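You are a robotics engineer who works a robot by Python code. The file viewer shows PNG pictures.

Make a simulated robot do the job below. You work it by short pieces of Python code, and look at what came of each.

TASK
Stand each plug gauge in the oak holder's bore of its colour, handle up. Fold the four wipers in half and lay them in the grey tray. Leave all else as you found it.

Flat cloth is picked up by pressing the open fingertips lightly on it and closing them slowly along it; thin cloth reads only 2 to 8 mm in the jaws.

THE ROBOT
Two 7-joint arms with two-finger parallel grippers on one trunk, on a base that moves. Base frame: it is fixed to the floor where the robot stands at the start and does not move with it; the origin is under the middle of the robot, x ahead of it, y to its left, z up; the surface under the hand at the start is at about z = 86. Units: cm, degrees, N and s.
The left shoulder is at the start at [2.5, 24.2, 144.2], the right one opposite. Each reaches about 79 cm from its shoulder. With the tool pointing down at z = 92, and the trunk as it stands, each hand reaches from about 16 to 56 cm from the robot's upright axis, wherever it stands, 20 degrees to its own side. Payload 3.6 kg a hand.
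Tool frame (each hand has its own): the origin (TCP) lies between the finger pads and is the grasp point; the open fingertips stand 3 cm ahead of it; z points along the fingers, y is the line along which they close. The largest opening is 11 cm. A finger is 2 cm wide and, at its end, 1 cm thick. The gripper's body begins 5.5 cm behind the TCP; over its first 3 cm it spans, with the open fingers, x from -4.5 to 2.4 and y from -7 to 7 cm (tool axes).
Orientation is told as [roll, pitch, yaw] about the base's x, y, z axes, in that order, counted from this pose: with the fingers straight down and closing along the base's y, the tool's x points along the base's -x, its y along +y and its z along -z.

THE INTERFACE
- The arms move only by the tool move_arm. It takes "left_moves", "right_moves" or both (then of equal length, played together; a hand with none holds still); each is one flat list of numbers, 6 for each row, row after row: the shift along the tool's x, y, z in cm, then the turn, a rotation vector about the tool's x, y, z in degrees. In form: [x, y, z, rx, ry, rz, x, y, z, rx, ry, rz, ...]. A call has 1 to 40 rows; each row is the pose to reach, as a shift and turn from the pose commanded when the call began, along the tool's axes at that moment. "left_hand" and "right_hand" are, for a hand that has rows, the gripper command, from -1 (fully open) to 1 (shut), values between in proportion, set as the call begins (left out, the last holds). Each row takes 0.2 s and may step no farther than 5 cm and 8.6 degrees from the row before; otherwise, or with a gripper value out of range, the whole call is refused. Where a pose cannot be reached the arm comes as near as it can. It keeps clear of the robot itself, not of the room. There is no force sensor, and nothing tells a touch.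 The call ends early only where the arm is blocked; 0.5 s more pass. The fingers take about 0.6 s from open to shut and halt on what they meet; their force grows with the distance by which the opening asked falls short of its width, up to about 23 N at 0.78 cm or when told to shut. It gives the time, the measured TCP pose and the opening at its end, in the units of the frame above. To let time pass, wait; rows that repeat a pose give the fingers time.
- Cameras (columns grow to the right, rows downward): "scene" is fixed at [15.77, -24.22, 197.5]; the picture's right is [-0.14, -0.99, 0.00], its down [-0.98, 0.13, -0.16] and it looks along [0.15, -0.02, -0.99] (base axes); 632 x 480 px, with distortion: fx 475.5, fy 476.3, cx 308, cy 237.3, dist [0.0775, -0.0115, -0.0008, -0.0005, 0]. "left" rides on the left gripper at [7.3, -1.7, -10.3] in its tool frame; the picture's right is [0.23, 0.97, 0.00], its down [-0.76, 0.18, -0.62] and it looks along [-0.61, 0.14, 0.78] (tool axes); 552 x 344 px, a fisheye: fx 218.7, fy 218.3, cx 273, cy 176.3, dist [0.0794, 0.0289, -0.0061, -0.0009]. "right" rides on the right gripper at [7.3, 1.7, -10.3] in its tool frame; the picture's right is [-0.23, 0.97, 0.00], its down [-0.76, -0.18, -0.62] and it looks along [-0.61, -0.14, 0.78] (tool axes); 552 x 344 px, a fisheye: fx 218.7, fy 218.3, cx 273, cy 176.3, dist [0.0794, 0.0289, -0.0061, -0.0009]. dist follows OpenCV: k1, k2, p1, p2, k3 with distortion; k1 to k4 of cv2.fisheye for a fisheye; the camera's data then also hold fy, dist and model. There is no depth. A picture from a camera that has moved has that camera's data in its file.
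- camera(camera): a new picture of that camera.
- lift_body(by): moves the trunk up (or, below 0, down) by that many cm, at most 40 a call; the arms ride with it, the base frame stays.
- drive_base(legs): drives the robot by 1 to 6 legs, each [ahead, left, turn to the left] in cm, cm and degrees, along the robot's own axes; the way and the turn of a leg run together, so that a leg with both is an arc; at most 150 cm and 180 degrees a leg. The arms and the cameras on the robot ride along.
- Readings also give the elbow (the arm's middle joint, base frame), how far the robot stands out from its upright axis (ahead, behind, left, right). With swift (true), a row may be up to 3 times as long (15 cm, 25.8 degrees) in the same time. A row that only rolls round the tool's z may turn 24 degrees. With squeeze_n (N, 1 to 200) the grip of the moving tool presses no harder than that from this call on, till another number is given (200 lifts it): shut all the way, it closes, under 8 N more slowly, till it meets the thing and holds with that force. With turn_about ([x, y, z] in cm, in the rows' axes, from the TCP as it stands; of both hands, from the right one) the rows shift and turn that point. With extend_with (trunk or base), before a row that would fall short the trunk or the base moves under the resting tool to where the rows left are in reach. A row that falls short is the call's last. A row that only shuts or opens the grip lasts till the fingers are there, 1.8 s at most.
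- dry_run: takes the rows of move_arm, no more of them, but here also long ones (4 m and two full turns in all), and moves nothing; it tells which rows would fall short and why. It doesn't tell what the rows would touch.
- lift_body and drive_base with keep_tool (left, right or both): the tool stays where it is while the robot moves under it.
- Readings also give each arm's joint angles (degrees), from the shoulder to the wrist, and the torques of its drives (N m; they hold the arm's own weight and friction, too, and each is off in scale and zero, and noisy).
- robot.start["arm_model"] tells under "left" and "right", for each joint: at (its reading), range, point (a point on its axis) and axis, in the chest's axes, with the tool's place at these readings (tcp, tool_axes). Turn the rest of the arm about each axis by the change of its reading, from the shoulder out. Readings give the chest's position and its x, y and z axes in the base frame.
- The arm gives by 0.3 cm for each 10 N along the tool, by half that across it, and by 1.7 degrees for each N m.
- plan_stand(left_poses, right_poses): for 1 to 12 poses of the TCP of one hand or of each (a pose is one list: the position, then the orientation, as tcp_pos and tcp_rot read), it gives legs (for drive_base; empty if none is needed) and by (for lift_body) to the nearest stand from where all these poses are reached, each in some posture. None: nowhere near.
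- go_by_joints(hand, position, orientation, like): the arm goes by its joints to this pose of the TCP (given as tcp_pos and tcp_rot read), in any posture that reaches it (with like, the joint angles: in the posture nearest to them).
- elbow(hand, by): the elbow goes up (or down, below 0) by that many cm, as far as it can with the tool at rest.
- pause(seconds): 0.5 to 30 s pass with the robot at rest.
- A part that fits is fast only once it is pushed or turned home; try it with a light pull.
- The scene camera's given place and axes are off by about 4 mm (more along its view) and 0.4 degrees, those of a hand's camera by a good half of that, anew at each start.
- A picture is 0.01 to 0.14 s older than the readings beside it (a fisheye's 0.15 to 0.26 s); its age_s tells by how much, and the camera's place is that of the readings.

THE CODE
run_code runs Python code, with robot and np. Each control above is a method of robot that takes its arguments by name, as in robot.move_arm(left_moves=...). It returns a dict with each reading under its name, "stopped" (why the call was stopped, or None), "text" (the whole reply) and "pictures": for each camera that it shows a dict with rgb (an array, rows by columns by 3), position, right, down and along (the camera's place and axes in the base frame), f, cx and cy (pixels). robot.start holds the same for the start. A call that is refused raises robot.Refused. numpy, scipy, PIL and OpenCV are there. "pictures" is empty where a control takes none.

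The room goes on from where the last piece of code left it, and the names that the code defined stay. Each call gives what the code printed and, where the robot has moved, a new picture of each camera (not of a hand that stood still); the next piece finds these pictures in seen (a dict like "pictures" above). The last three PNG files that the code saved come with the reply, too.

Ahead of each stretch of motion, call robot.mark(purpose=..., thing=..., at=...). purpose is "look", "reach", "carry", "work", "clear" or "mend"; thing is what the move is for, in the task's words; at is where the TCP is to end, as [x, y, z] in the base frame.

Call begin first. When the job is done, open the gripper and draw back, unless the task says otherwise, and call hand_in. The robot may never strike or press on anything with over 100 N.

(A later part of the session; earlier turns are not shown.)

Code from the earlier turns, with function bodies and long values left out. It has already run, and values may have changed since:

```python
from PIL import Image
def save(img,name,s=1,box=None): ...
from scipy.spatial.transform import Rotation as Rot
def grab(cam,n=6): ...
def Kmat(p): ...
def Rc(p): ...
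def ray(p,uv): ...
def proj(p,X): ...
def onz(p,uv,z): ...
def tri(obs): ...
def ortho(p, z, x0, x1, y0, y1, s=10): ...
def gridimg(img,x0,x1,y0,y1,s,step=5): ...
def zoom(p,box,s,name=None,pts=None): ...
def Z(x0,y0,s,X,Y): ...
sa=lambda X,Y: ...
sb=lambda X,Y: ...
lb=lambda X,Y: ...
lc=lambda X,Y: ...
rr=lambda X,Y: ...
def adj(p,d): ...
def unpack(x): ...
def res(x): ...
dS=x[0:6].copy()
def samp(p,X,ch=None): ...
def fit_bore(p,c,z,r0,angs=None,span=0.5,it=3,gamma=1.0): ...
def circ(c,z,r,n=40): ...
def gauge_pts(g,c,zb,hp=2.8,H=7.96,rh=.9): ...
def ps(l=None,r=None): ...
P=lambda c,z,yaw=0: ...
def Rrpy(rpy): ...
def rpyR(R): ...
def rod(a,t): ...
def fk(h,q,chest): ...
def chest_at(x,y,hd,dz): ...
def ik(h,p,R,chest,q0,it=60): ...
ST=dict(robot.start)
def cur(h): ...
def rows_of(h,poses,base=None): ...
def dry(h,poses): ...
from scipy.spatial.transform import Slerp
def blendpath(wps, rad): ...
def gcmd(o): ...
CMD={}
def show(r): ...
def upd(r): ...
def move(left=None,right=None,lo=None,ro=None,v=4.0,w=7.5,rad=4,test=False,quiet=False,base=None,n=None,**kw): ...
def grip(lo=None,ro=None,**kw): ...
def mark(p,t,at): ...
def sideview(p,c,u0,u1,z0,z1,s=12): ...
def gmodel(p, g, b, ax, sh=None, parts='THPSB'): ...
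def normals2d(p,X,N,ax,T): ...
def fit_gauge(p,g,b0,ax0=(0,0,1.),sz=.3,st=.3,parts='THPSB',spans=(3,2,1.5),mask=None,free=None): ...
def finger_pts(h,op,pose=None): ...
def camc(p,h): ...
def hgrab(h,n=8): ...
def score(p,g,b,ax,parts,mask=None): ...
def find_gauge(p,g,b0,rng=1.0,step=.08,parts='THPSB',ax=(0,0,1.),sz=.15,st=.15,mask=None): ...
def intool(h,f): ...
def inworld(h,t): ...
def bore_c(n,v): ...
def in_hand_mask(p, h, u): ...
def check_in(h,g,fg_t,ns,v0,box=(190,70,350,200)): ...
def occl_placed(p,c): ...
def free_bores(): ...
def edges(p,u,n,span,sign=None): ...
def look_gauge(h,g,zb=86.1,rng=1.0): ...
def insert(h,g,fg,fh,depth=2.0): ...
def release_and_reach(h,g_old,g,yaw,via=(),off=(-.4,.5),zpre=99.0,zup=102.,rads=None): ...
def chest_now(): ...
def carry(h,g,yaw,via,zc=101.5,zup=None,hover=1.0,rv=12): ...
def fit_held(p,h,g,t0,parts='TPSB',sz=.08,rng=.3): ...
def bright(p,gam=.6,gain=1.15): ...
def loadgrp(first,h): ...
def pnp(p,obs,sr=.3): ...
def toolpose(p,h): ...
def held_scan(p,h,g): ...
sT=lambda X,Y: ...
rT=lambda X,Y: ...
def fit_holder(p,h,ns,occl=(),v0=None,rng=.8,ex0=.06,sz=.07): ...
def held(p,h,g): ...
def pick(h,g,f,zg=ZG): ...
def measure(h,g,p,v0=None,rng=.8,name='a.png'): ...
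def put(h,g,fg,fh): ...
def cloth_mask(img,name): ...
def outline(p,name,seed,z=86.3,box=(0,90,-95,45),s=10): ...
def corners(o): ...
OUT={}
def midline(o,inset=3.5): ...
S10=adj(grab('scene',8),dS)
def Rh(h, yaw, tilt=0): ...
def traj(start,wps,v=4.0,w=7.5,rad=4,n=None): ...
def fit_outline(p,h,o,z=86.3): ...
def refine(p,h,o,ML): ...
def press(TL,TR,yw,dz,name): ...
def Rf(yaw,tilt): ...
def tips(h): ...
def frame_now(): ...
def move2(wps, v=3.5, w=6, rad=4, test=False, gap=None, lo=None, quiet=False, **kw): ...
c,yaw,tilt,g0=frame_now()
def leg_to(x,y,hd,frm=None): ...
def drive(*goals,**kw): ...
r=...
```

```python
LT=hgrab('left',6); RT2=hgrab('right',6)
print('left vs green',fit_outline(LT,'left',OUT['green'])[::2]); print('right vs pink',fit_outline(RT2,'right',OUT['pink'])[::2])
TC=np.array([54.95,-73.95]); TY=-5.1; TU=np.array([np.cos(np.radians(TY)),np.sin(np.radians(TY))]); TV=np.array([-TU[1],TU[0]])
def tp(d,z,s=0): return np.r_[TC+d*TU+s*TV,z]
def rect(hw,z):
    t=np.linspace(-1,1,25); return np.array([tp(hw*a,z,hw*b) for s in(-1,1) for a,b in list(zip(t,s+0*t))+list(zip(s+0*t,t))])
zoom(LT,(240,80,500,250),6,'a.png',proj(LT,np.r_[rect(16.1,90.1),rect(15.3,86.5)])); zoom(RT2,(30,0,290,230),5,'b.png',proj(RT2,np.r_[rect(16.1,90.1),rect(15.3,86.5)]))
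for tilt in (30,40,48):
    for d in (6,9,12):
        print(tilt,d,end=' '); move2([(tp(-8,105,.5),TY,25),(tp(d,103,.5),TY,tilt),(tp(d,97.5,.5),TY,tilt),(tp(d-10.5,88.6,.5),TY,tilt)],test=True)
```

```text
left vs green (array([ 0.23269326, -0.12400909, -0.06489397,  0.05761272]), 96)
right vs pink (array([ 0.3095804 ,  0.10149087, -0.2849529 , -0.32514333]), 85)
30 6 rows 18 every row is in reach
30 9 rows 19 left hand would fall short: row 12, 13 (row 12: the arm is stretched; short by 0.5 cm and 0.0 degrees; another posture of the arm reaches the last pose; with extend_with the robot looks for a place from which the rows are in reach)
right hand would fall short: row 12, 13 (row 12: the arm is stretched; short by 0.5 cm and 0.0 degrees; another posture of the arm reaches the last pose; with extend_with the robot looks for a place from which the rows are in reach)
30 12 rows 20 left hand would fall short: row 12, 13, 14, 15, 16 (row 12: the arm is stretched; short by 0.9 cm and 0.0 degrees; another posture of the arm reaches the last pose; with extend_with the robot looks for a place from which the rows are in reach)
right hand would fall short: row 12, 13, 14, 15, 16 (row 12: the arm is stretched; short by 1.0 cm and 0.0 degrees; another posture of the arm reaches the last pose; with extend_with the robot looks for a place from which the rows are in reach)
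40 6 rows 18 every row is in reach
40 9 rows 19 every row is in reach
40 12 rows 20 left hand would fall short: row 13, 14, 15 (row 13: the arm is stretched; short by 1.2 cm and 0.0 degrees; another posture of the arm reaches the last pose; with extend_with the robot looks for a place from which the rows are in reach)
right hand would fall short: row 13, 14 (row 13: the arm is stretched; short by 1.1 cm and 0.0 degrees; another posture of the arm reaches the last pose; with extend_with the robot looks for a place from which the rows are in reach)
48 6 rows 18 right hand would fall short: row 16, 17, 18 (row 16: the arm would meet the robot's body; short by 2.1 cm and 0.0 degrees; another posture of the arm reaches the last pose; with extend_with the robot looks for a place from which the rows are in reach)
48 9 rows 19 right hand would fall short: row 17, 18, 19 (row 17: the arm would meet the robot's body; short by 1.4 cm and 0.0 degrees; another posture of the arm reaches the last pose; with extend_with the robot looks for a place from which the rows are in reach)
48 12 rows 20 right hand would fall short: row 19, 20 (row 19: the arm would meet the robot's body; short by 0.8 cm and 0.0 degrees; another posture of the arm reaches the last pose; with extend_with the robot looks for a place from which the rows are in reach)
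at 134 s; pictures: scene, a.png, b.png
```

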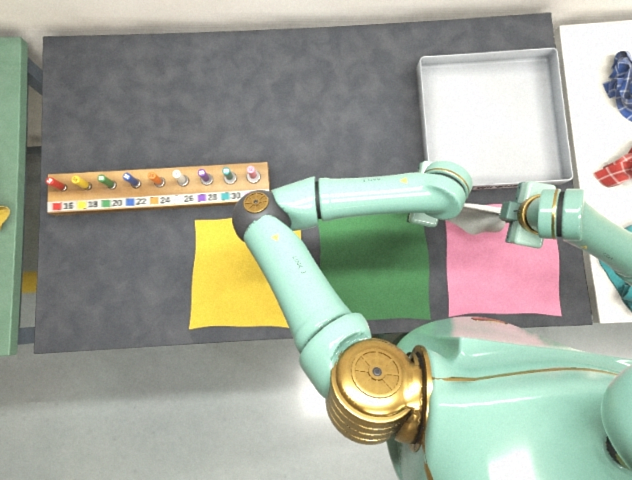

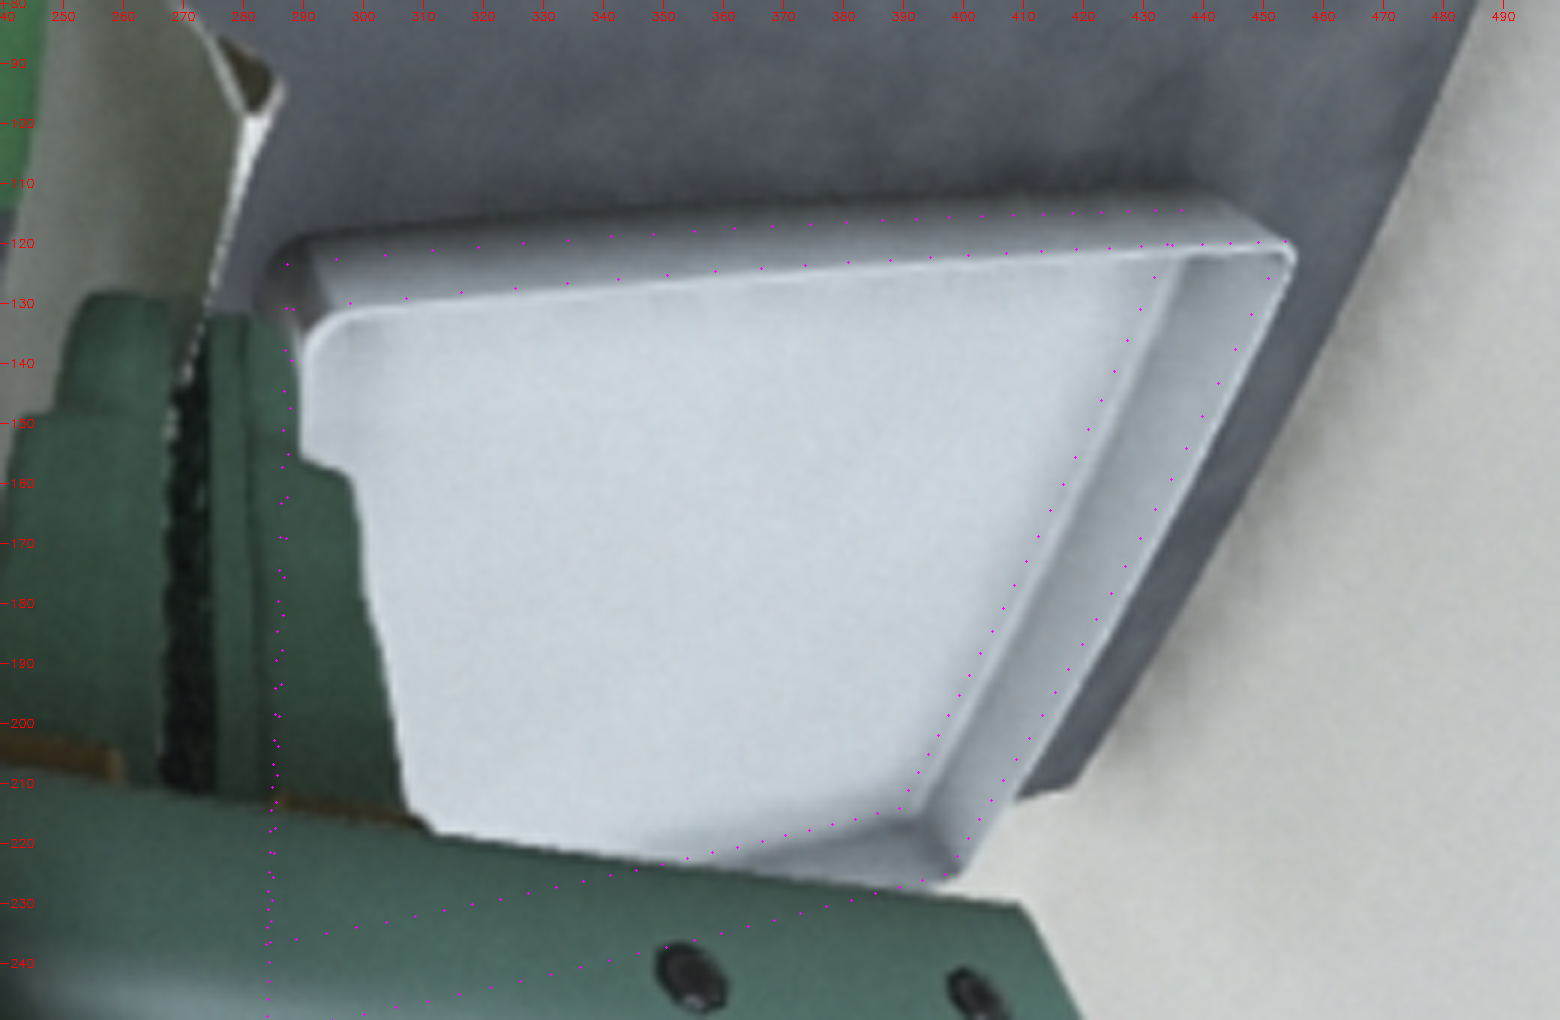

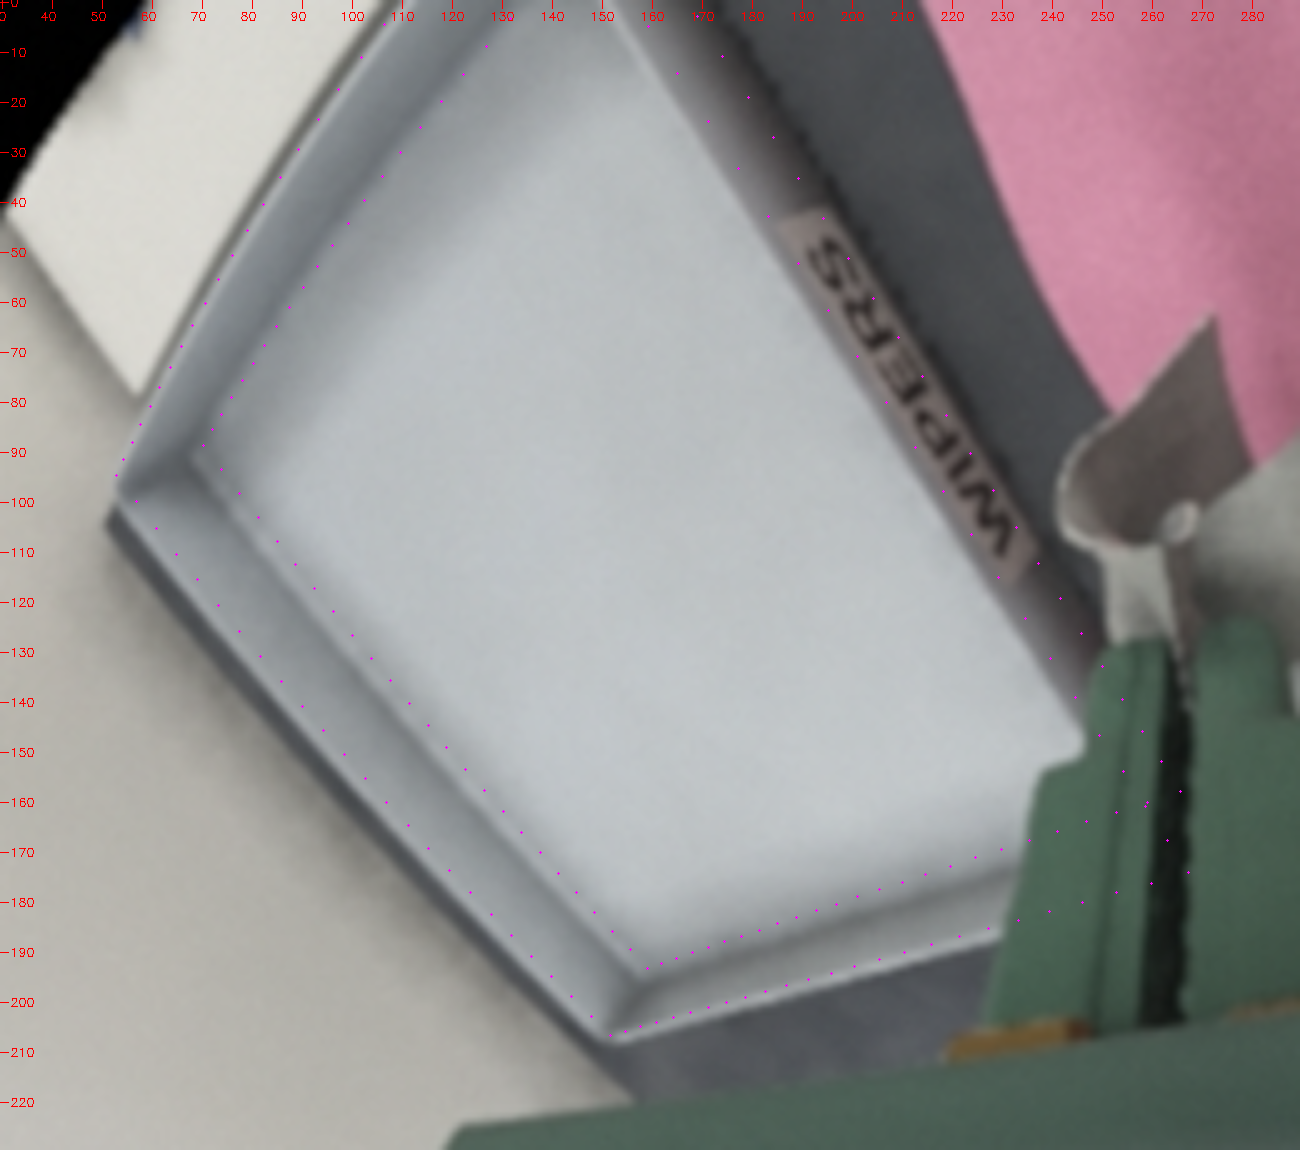

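```python
TC=np.array([55.25,-73.95])
mark('carry','white wiper',tp(-2.7,91))
r=move2([(tp(-10,104.5,.3),TY,24),(tp(9.3,103,.3),TY,40),(tp(9.3,98.8,.3),TY,40)],v=3.5,rad=[8,3])
if r:
    LT=hgrab('left',6); RT2=hgrab('right',6); zoom(LT,(100,0,460,230),4,'a.png',proj(LT,rect(15.3,86.5))); zoom(RT2,(100,0,460,230),4,'b.png',proj(RT2,rect(15.3,86.5)))
```

```text
t=137.9 stopped: None
  left [63.38, -65.36, 101.12] [40.0, -0.2, -95.0] open 0.24 q [69.9, -8.9, -80.7, 25.0, 49.0, -58.5, -13.0] el [30.98, -45.2, 124.1]
  right [61.8, -83.41, 101.07] [-39.9, -0.2, 85.0] open 0.26 q [58.3, -12.4, 12.7, 30.7, 152.8, 53.9, 69.0] el [21.29, -78.38, 120.5]
frame [array([ 64.51, -74.55,  98.8 ]), np.float64(-5.02), np.float64(39.95), np.float64(18.1)]
at 139 s; pictures: scene, right, left, a.png, b.png
```

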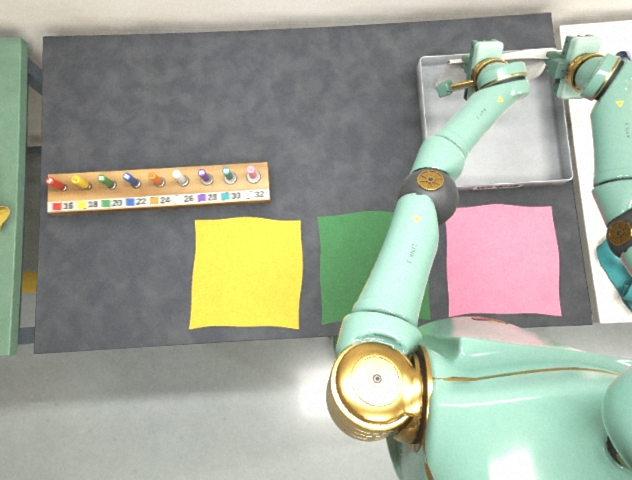

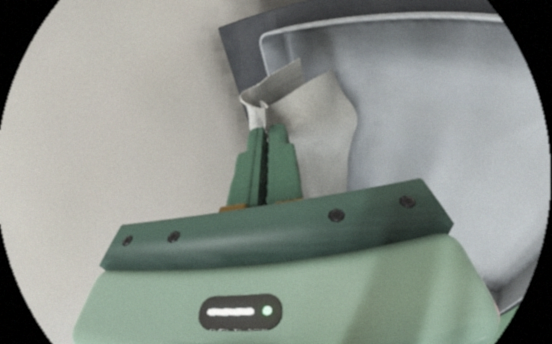

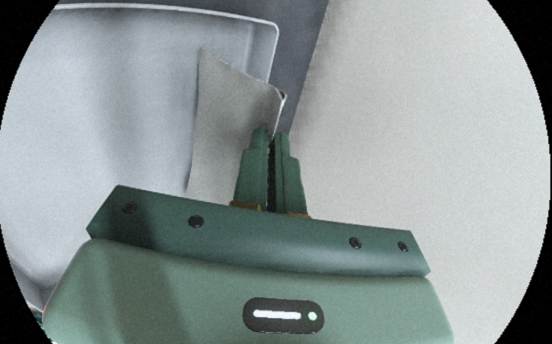

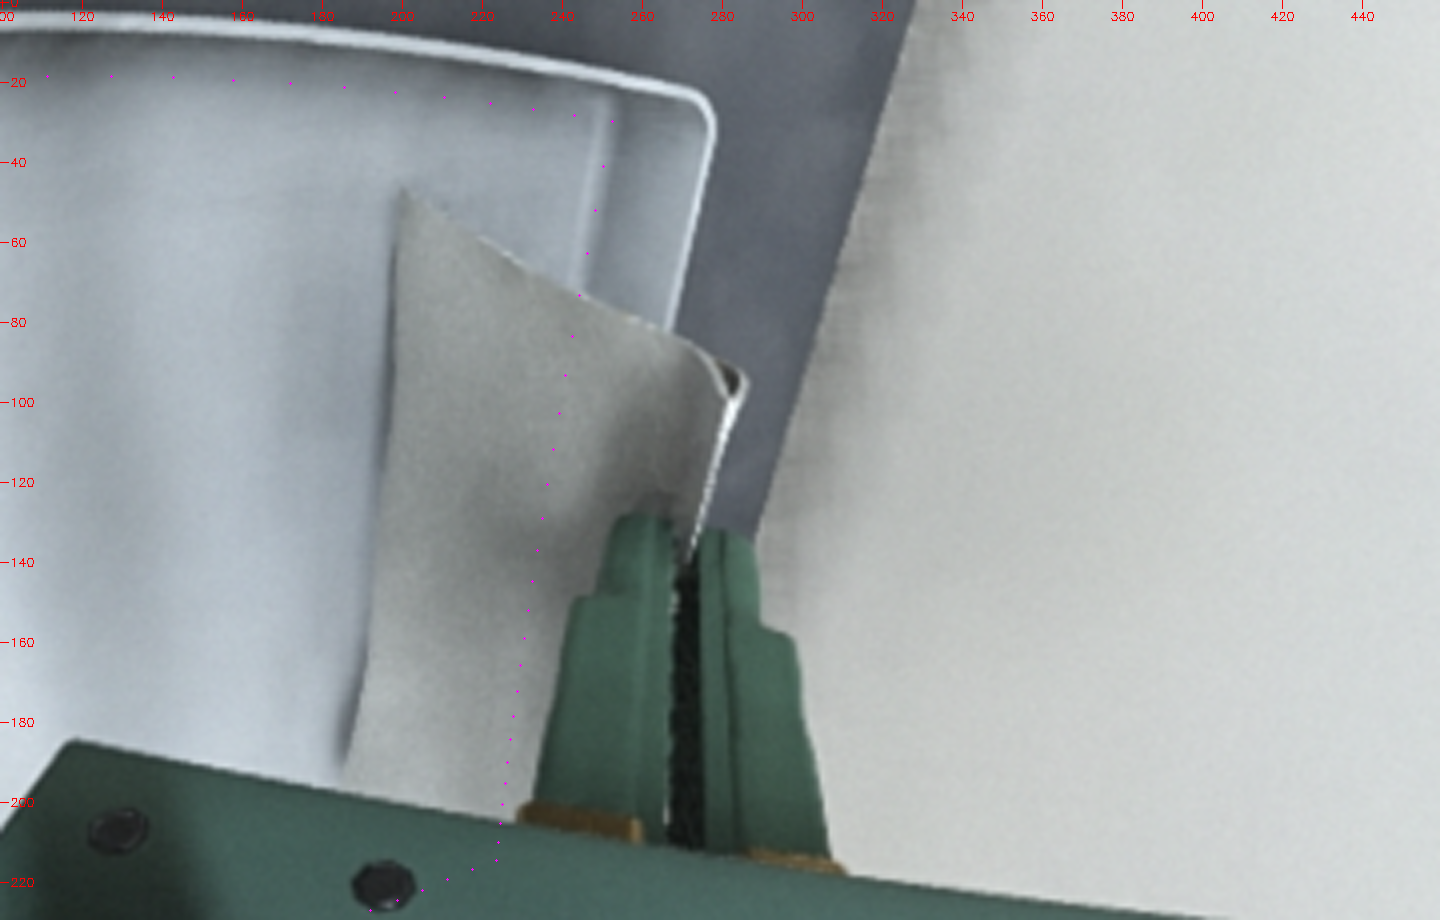

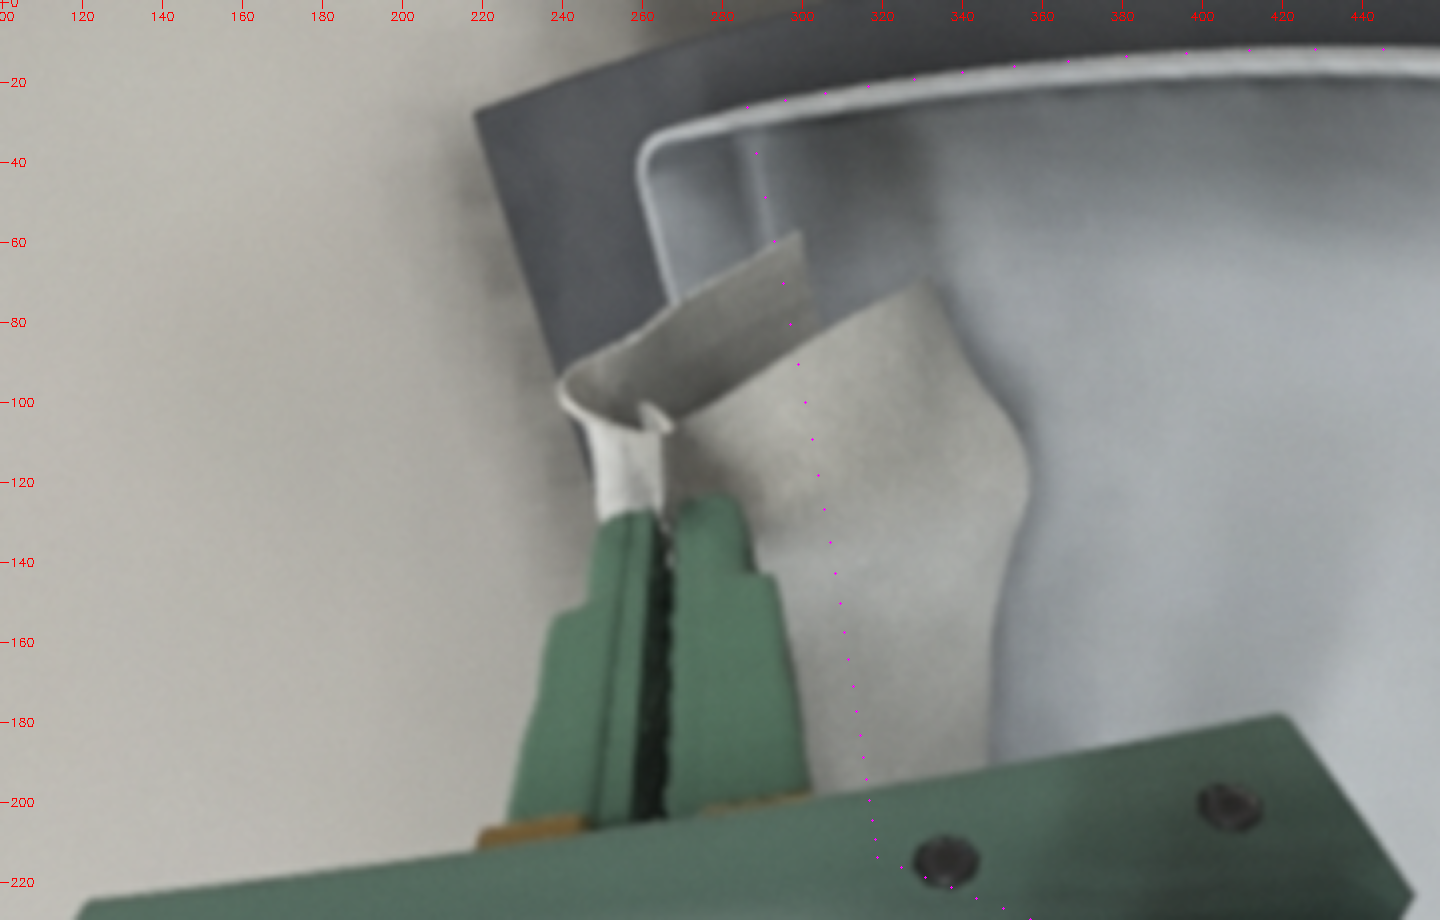

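```python
mark('carry','white wiper',tp(-3.1,90.9))
r=move2([(tp(8.9,97.6,.3),TY,40),(tp(6.6,96.0,.3),TY,40),(tp(-1.3,88.6,.3),TY,40)],v=1.8,rad=[1,2])
if r:
    LT=hgrab('left',6); RT2=hgrab('right',6); zoom(LT,(130,20,490,250),4,'a.png'); zoom(RT2,(60,20,420,250),4,'b.png')
    zoom(grab('scene',5),(400,30,632,210),6,'c.png')
```

```text
t=141.2 stopped: None
  left [52.86, -64.26, 90.94] [40.2, 0.0, -95.2] open 0.24 q [56.6, 1.8, -89.2, 53.6, 35.9, -69.5, 14.9] el [29.69, -38.9, 117.02]
  right [51.32, -82.36, 90.83] [-39.9, 0.1, 84.7] open 0.24 q [28.9, -12.3, 5.1, 62.1, 157.9, 56.9, 64.7] el [11.01, -75.41, 109.19]
frame [array([ 54.01, -73.49,  88.59]), np.float64(-4.9), np.float64(40.05), np.float64(18.17)]
at 141 s; pictures: scene, right, left, a.png, b.png, c.png
```

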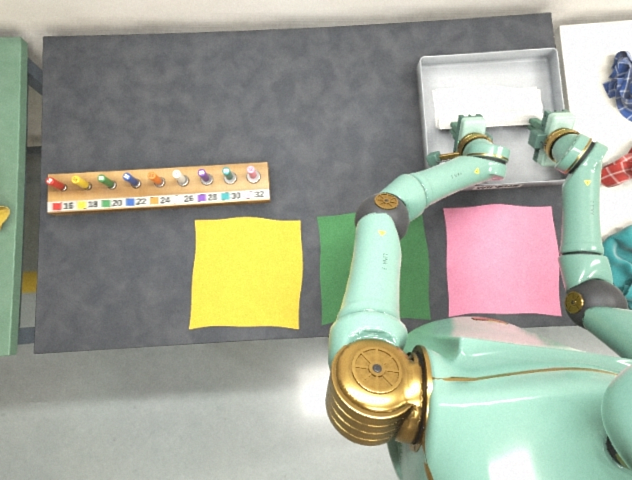

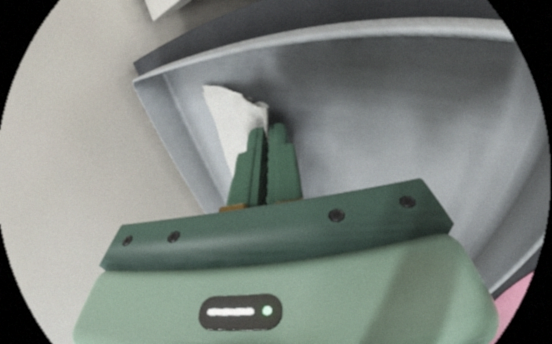

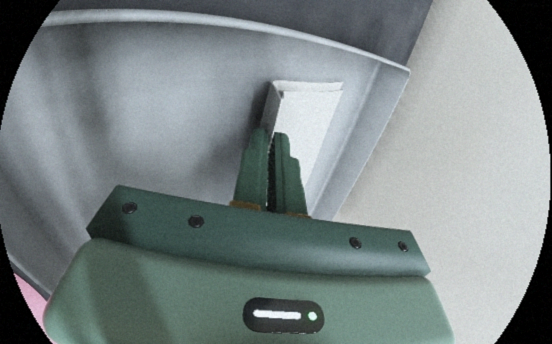

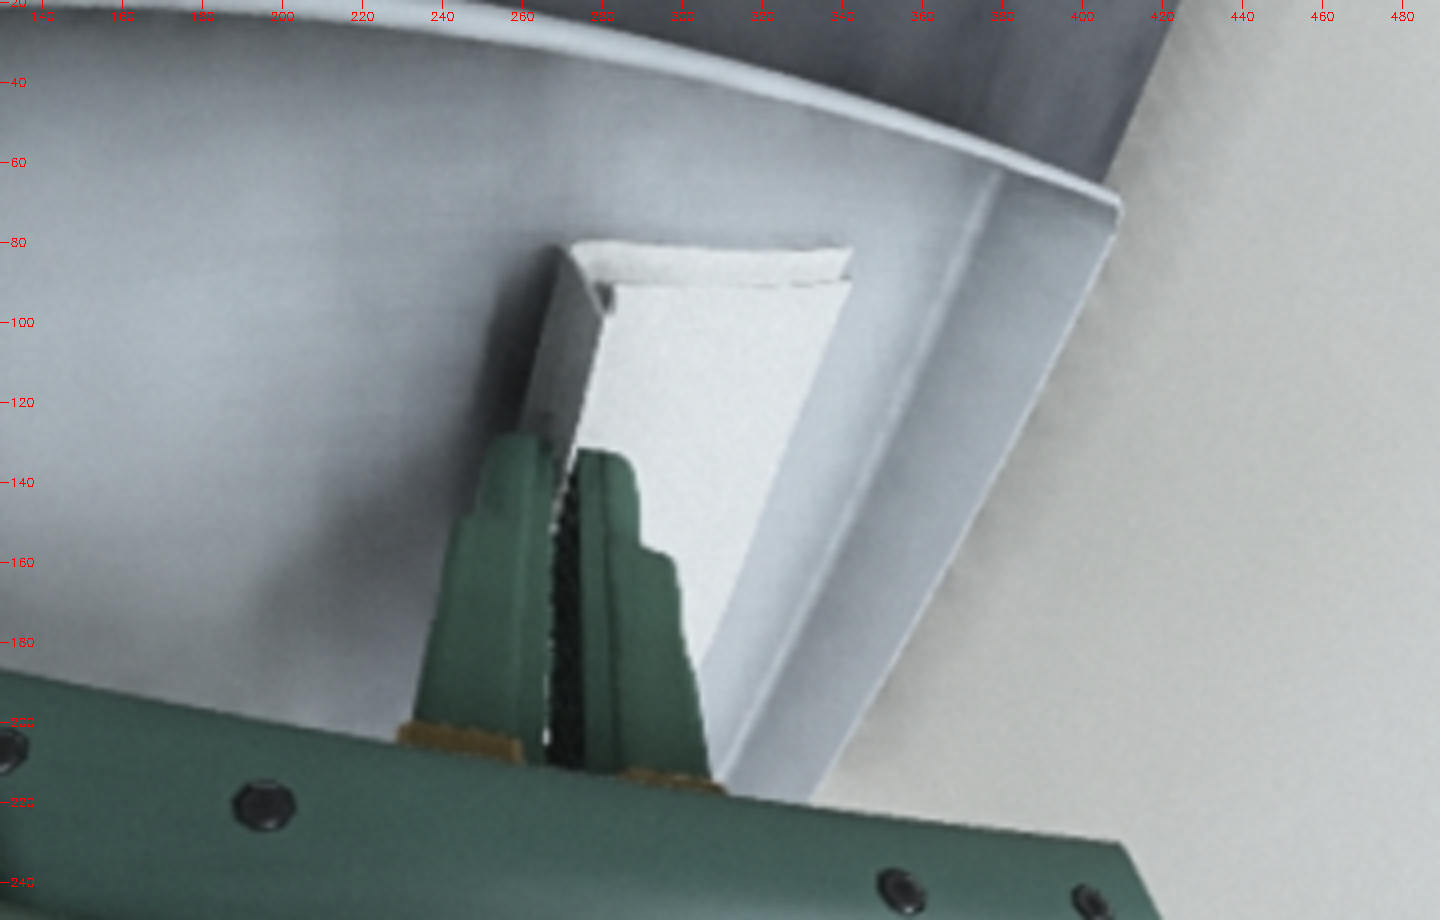

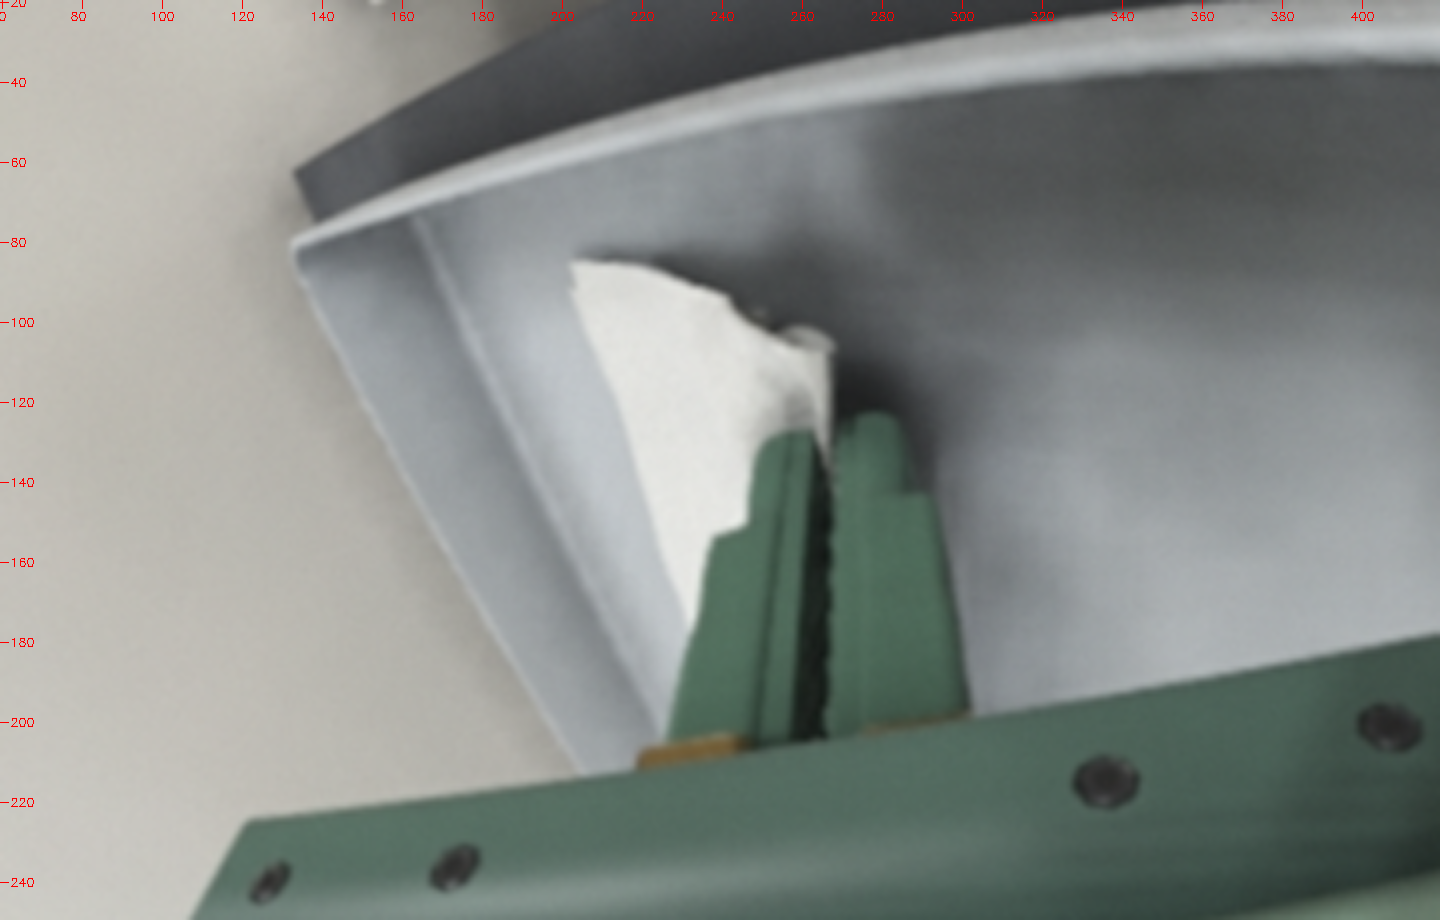

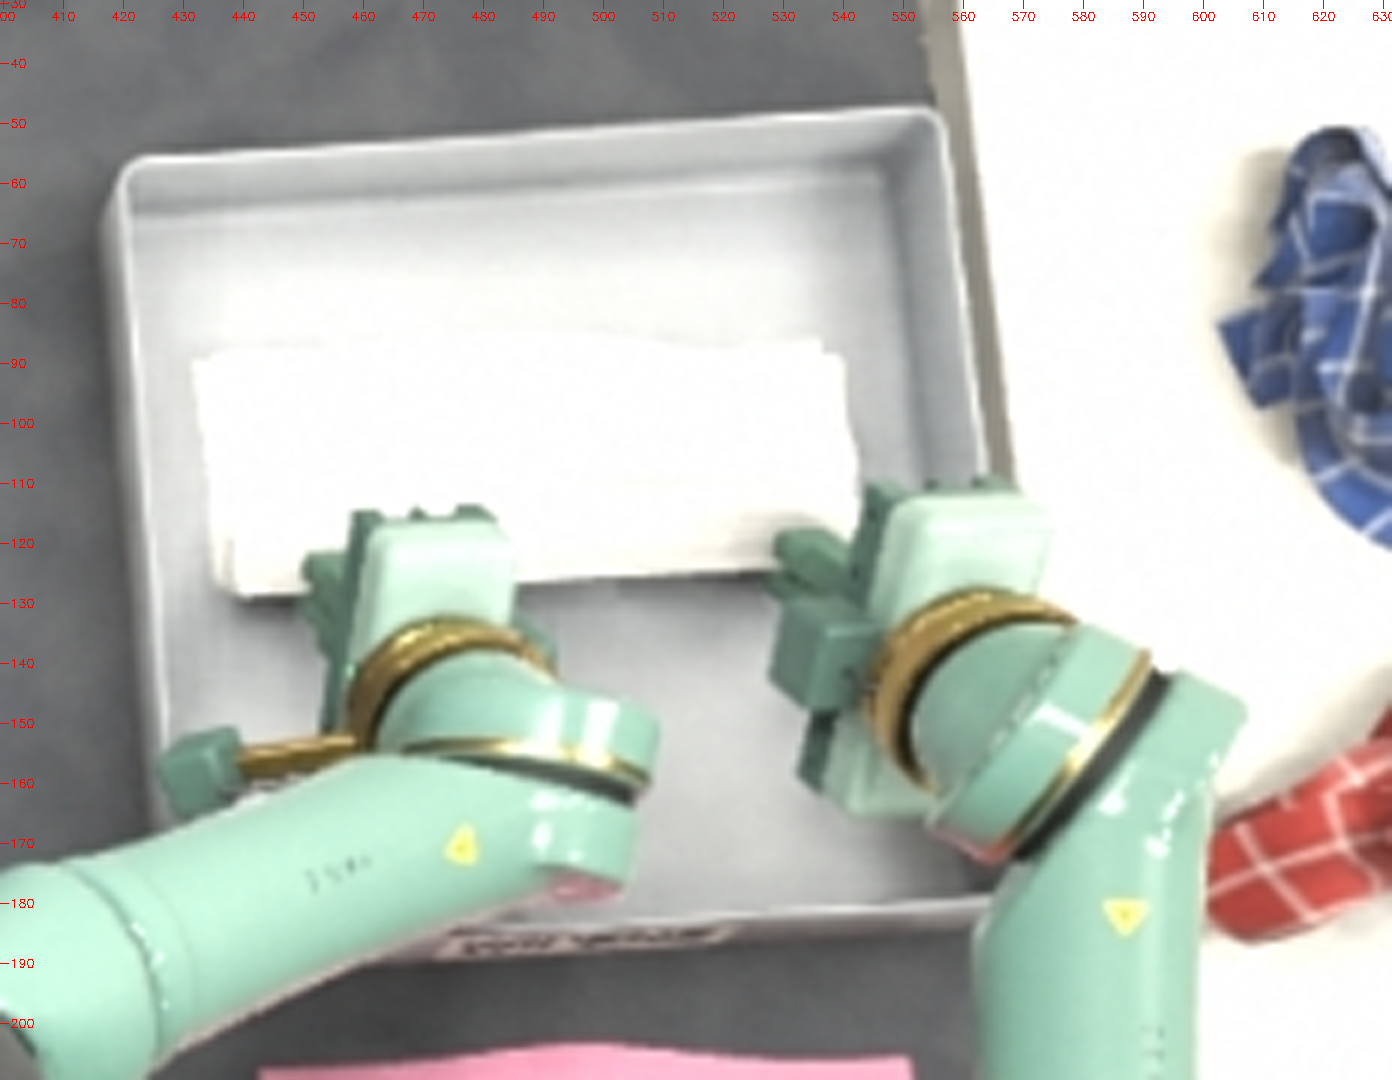

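```python
mark('clear','white wiper',tp(-9,96))
r=upd(robot.move_arm(left_moves=[0.]*6,right_moves=[0.]*6,left_hand=gcmd(2.0),right_hand=gcmd(2.0),squeeze_n=200)); print(r['clock'],r['left_opening'],r['right_opening'])
r=move2([(tp(-4.0,89.6,.3),TY,38),(tp(-9,95,.3),TY,24)],v=2.2,rad=2)
if r:
    LT=hgrab('left',6); RT2=hgrab('right',6); zoom(LT,(130,20,490,250),4,'a.png'); zoom(RT2,(60,20,420,250),4,'b.png')
    zoom(grab('scene',5),(400,30,632,210),6,'c.png')
```

```text
142.1 2.04 1.97
t=144.3 stopped: None
  left [45.93, -63.69, 97.75] [23.9, 0.3, -94.9] open 2.04 q [57.9, 9.2, -78.9, 78.8, 62.9, -99.4, 18.7] el [31.38, -35.1, 117.9]
  right [44.27, -81.83, 97.75] [-24.2, -0.2, 85.1] open 1.94 q [24.9, -6.1, -6.1, 87.6, 144.8, 104.7, 54.7] el [8.71, -77.71, 107.61]
frame [array([ 46.32, -72.85,  95.01]), np.float64(-5.18), np.float64(24.05), np.float64(18.22)]
at 144 s; pictures: scene, right, left, a.png, b.png, c.png
```

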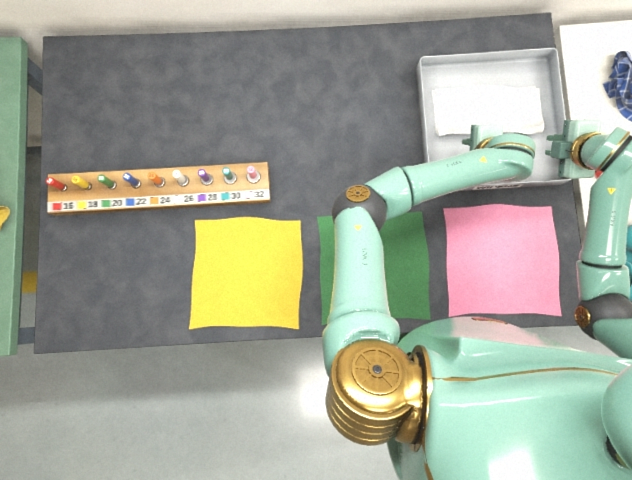

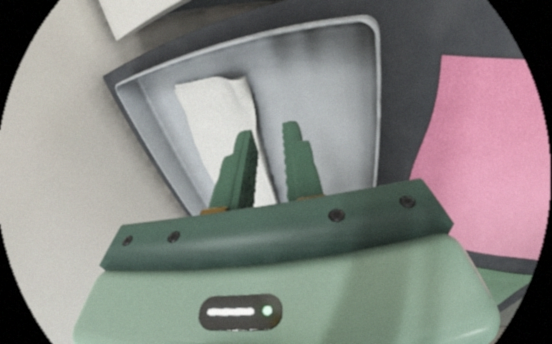

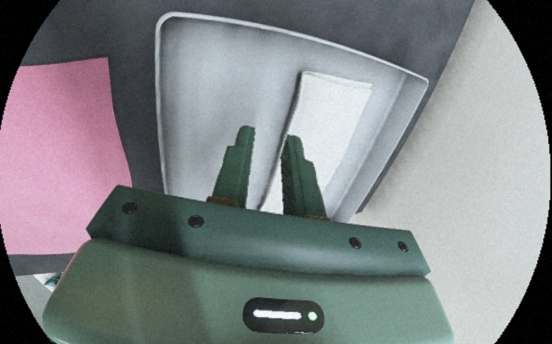

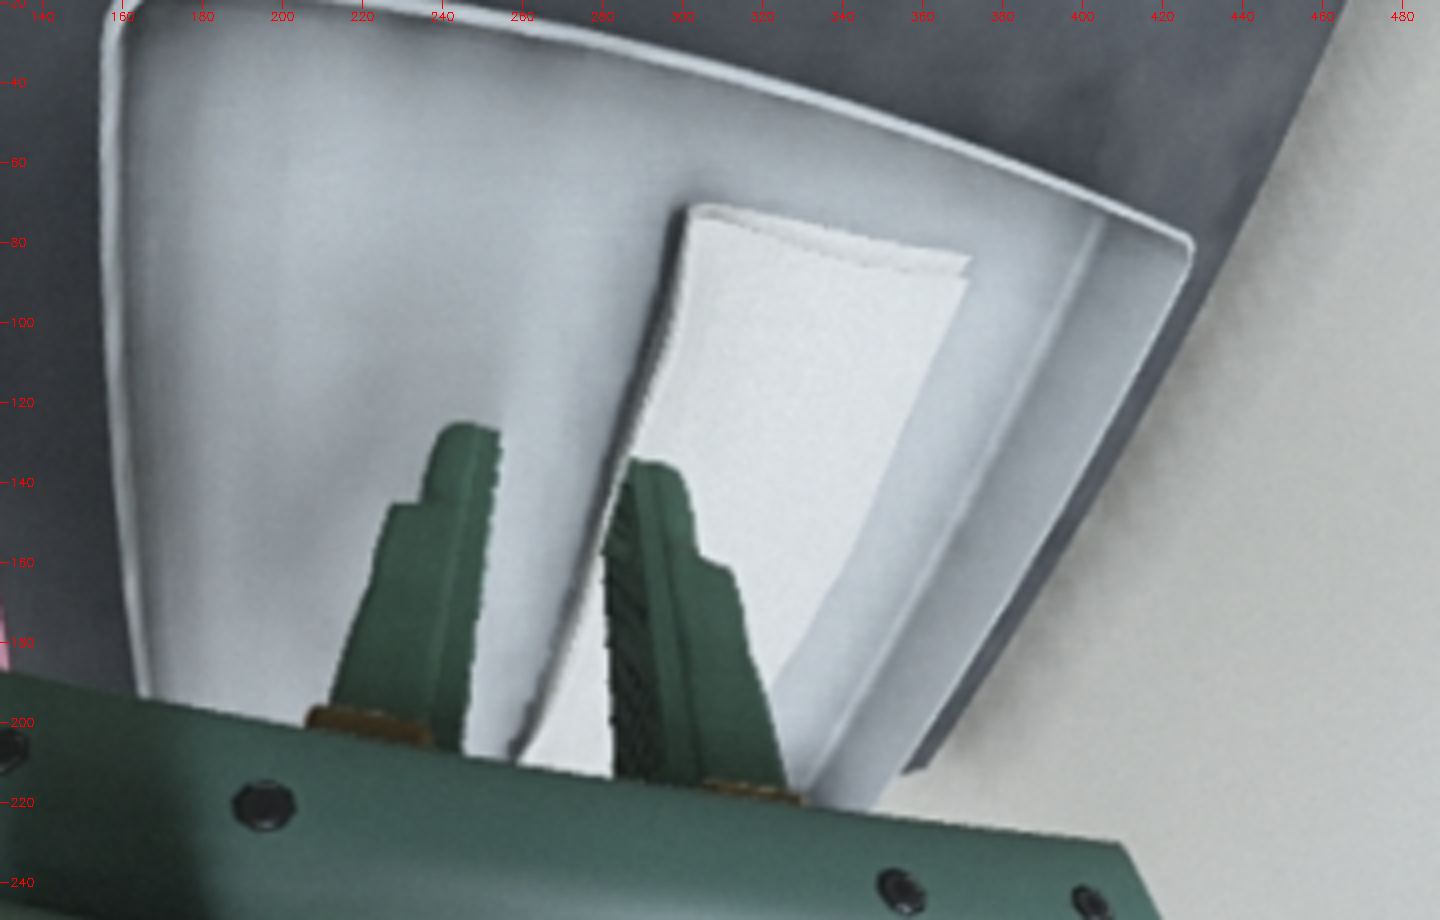

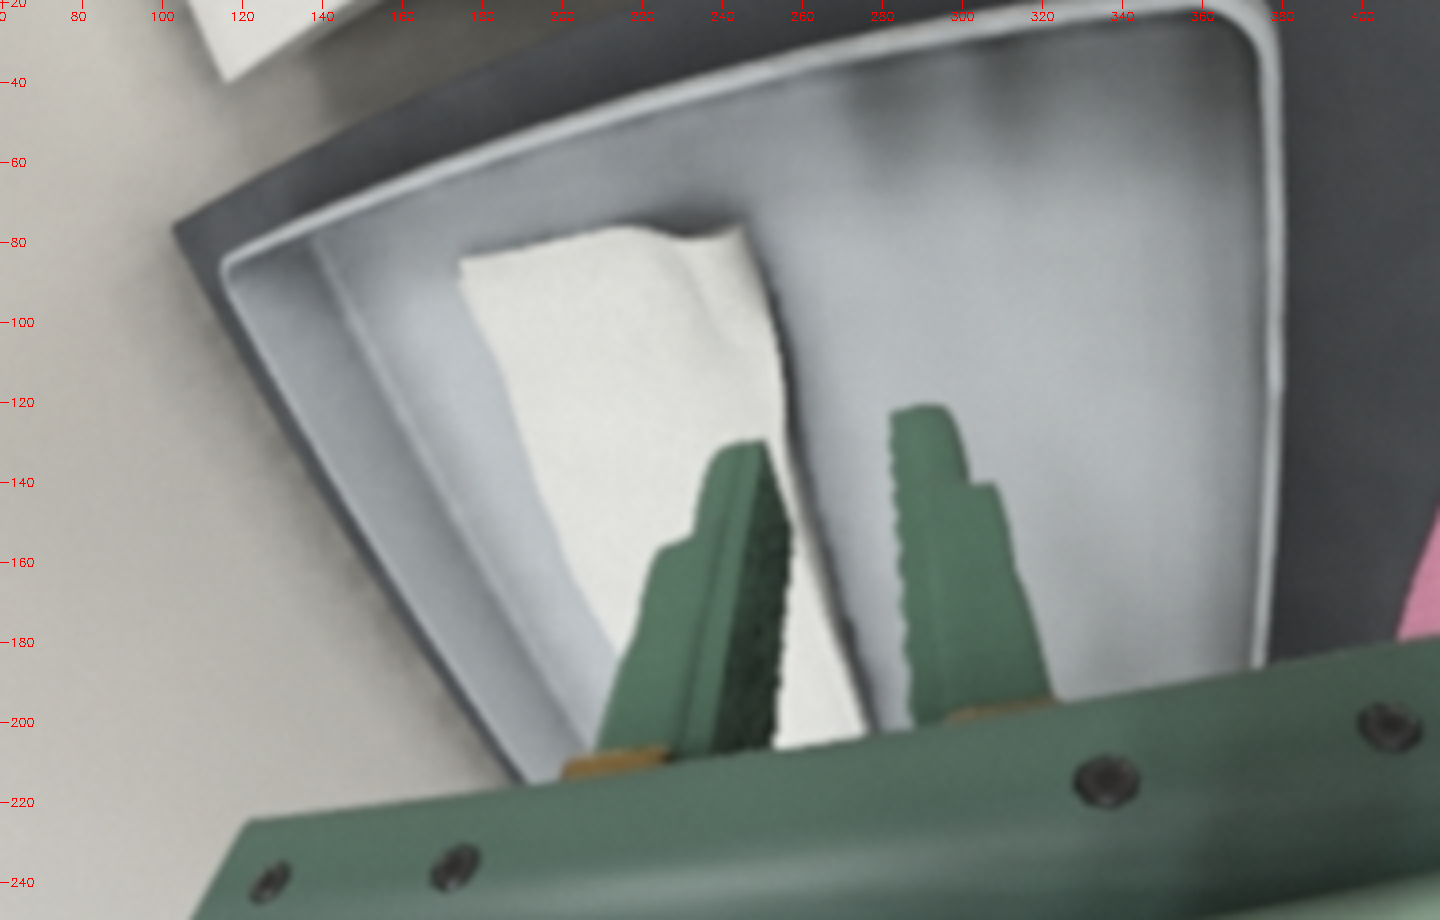

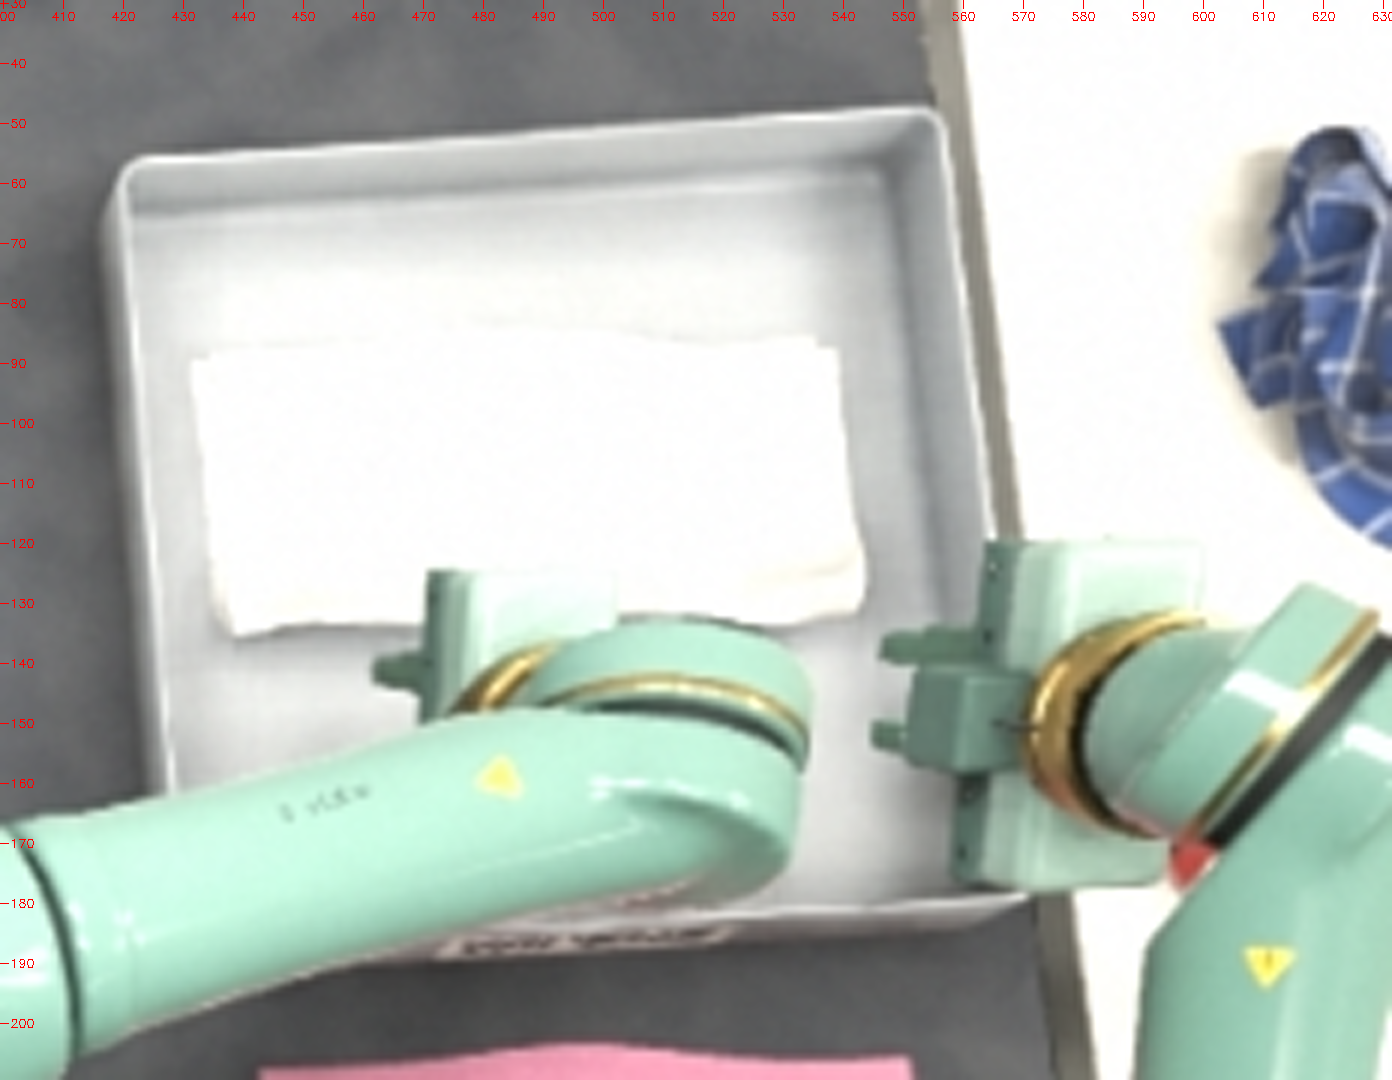

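```python
def prepinch(name,o,via=(),off=(.3,0),test=False,v=4.0):
    ML=midline(o); yw=ML['yaw']; c=np.r_[(ML['left']+ML['right'])/2+off,90.5]; print(ML)
    mark('reach',name+' wiper',np.r_[ML['left'],93.5])
    r=move2(list(via)+[(c+[0,0,3],yw,0),(c,yw,0)],v=v,rad=[8]*len(via)+[3],gap=np.linalg.norm(ML['left']-ML['right']),lo=5.2,test=test)
    if r is None: return None
    LW=hgrab('left',8); RW=hgrab('right',8); TL=refine(LW,'left',o,ML); TR=refine(RW,'right',o,ML)
    o3=np.c_[o[::8],np.full(len(o[::8]),86.3)]
    Image.fromarray(np.vstack([zoom(LW,(0,0,552,240),2.5,None,proj(LW,o3)),zoom(RW,(0,0,552,240),2.5,None,proj(RW,o3))])).save('a.png'); print(r['left_joint torques'],r['right_joint torques'])
    return TL,TR,yw
op_=outline(S10,'pink',(22,-70))
res_=prepinch('pink',op_,via=[(tp(-22,95.5,1.5),-6,8)])
```

```text
{'left': array([ 23.27185996, -61.64520061]), 'right': array([ 20.81796121, -80.10371751]), 'yaw': np.float64(-7.242901030022493), 'c': {'fl': array([ 35.95, -59.75]), 'fr': array([ 32.85, -84.55]), 'nr': array([  7.85, -81.25]), 'nl': array([ 10.75, -56.35])}}
t=146.9 stopped: None
  left [23.5, -61.53, 93.5] [0.0, -0.1, -97.5] open 5.26 q [46.6, 11.6, -86.3, 102.6, 82.5, -113.9, 42.4] el [27.59, -32.8, 113.01]
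  right [21.17, -80.09, 93.51] [-0.1, 0.3, 82.8] open 5.16 q [-0.2, 12.9, -18.0, 118.8, 133.3, 146.3, 47.7] el [-6.4, -83.89, 104.4]
frame [array([ 22.34, -70.82,  90.51]), np.float64(-7.14), np.float64(0.05), np.float64(18.72)]
left offset [ 0.42 -0.14 -0.1   0.27] 85 0.24 pinch [ 23.65 -61.78]
right offset [ 0.51  0.36 -0.21  0.  ] 73 0.17 pinch [ 21.32 -79.75]
[11.32, -3.56, 4.52, 4.35, -0.04, 0.02, -0.07] [5.88, 1.61, 0.98, 5.74, -0.14, 0.11, 0.02]
at 147 s; pictures: scene, right, left, a.png
```

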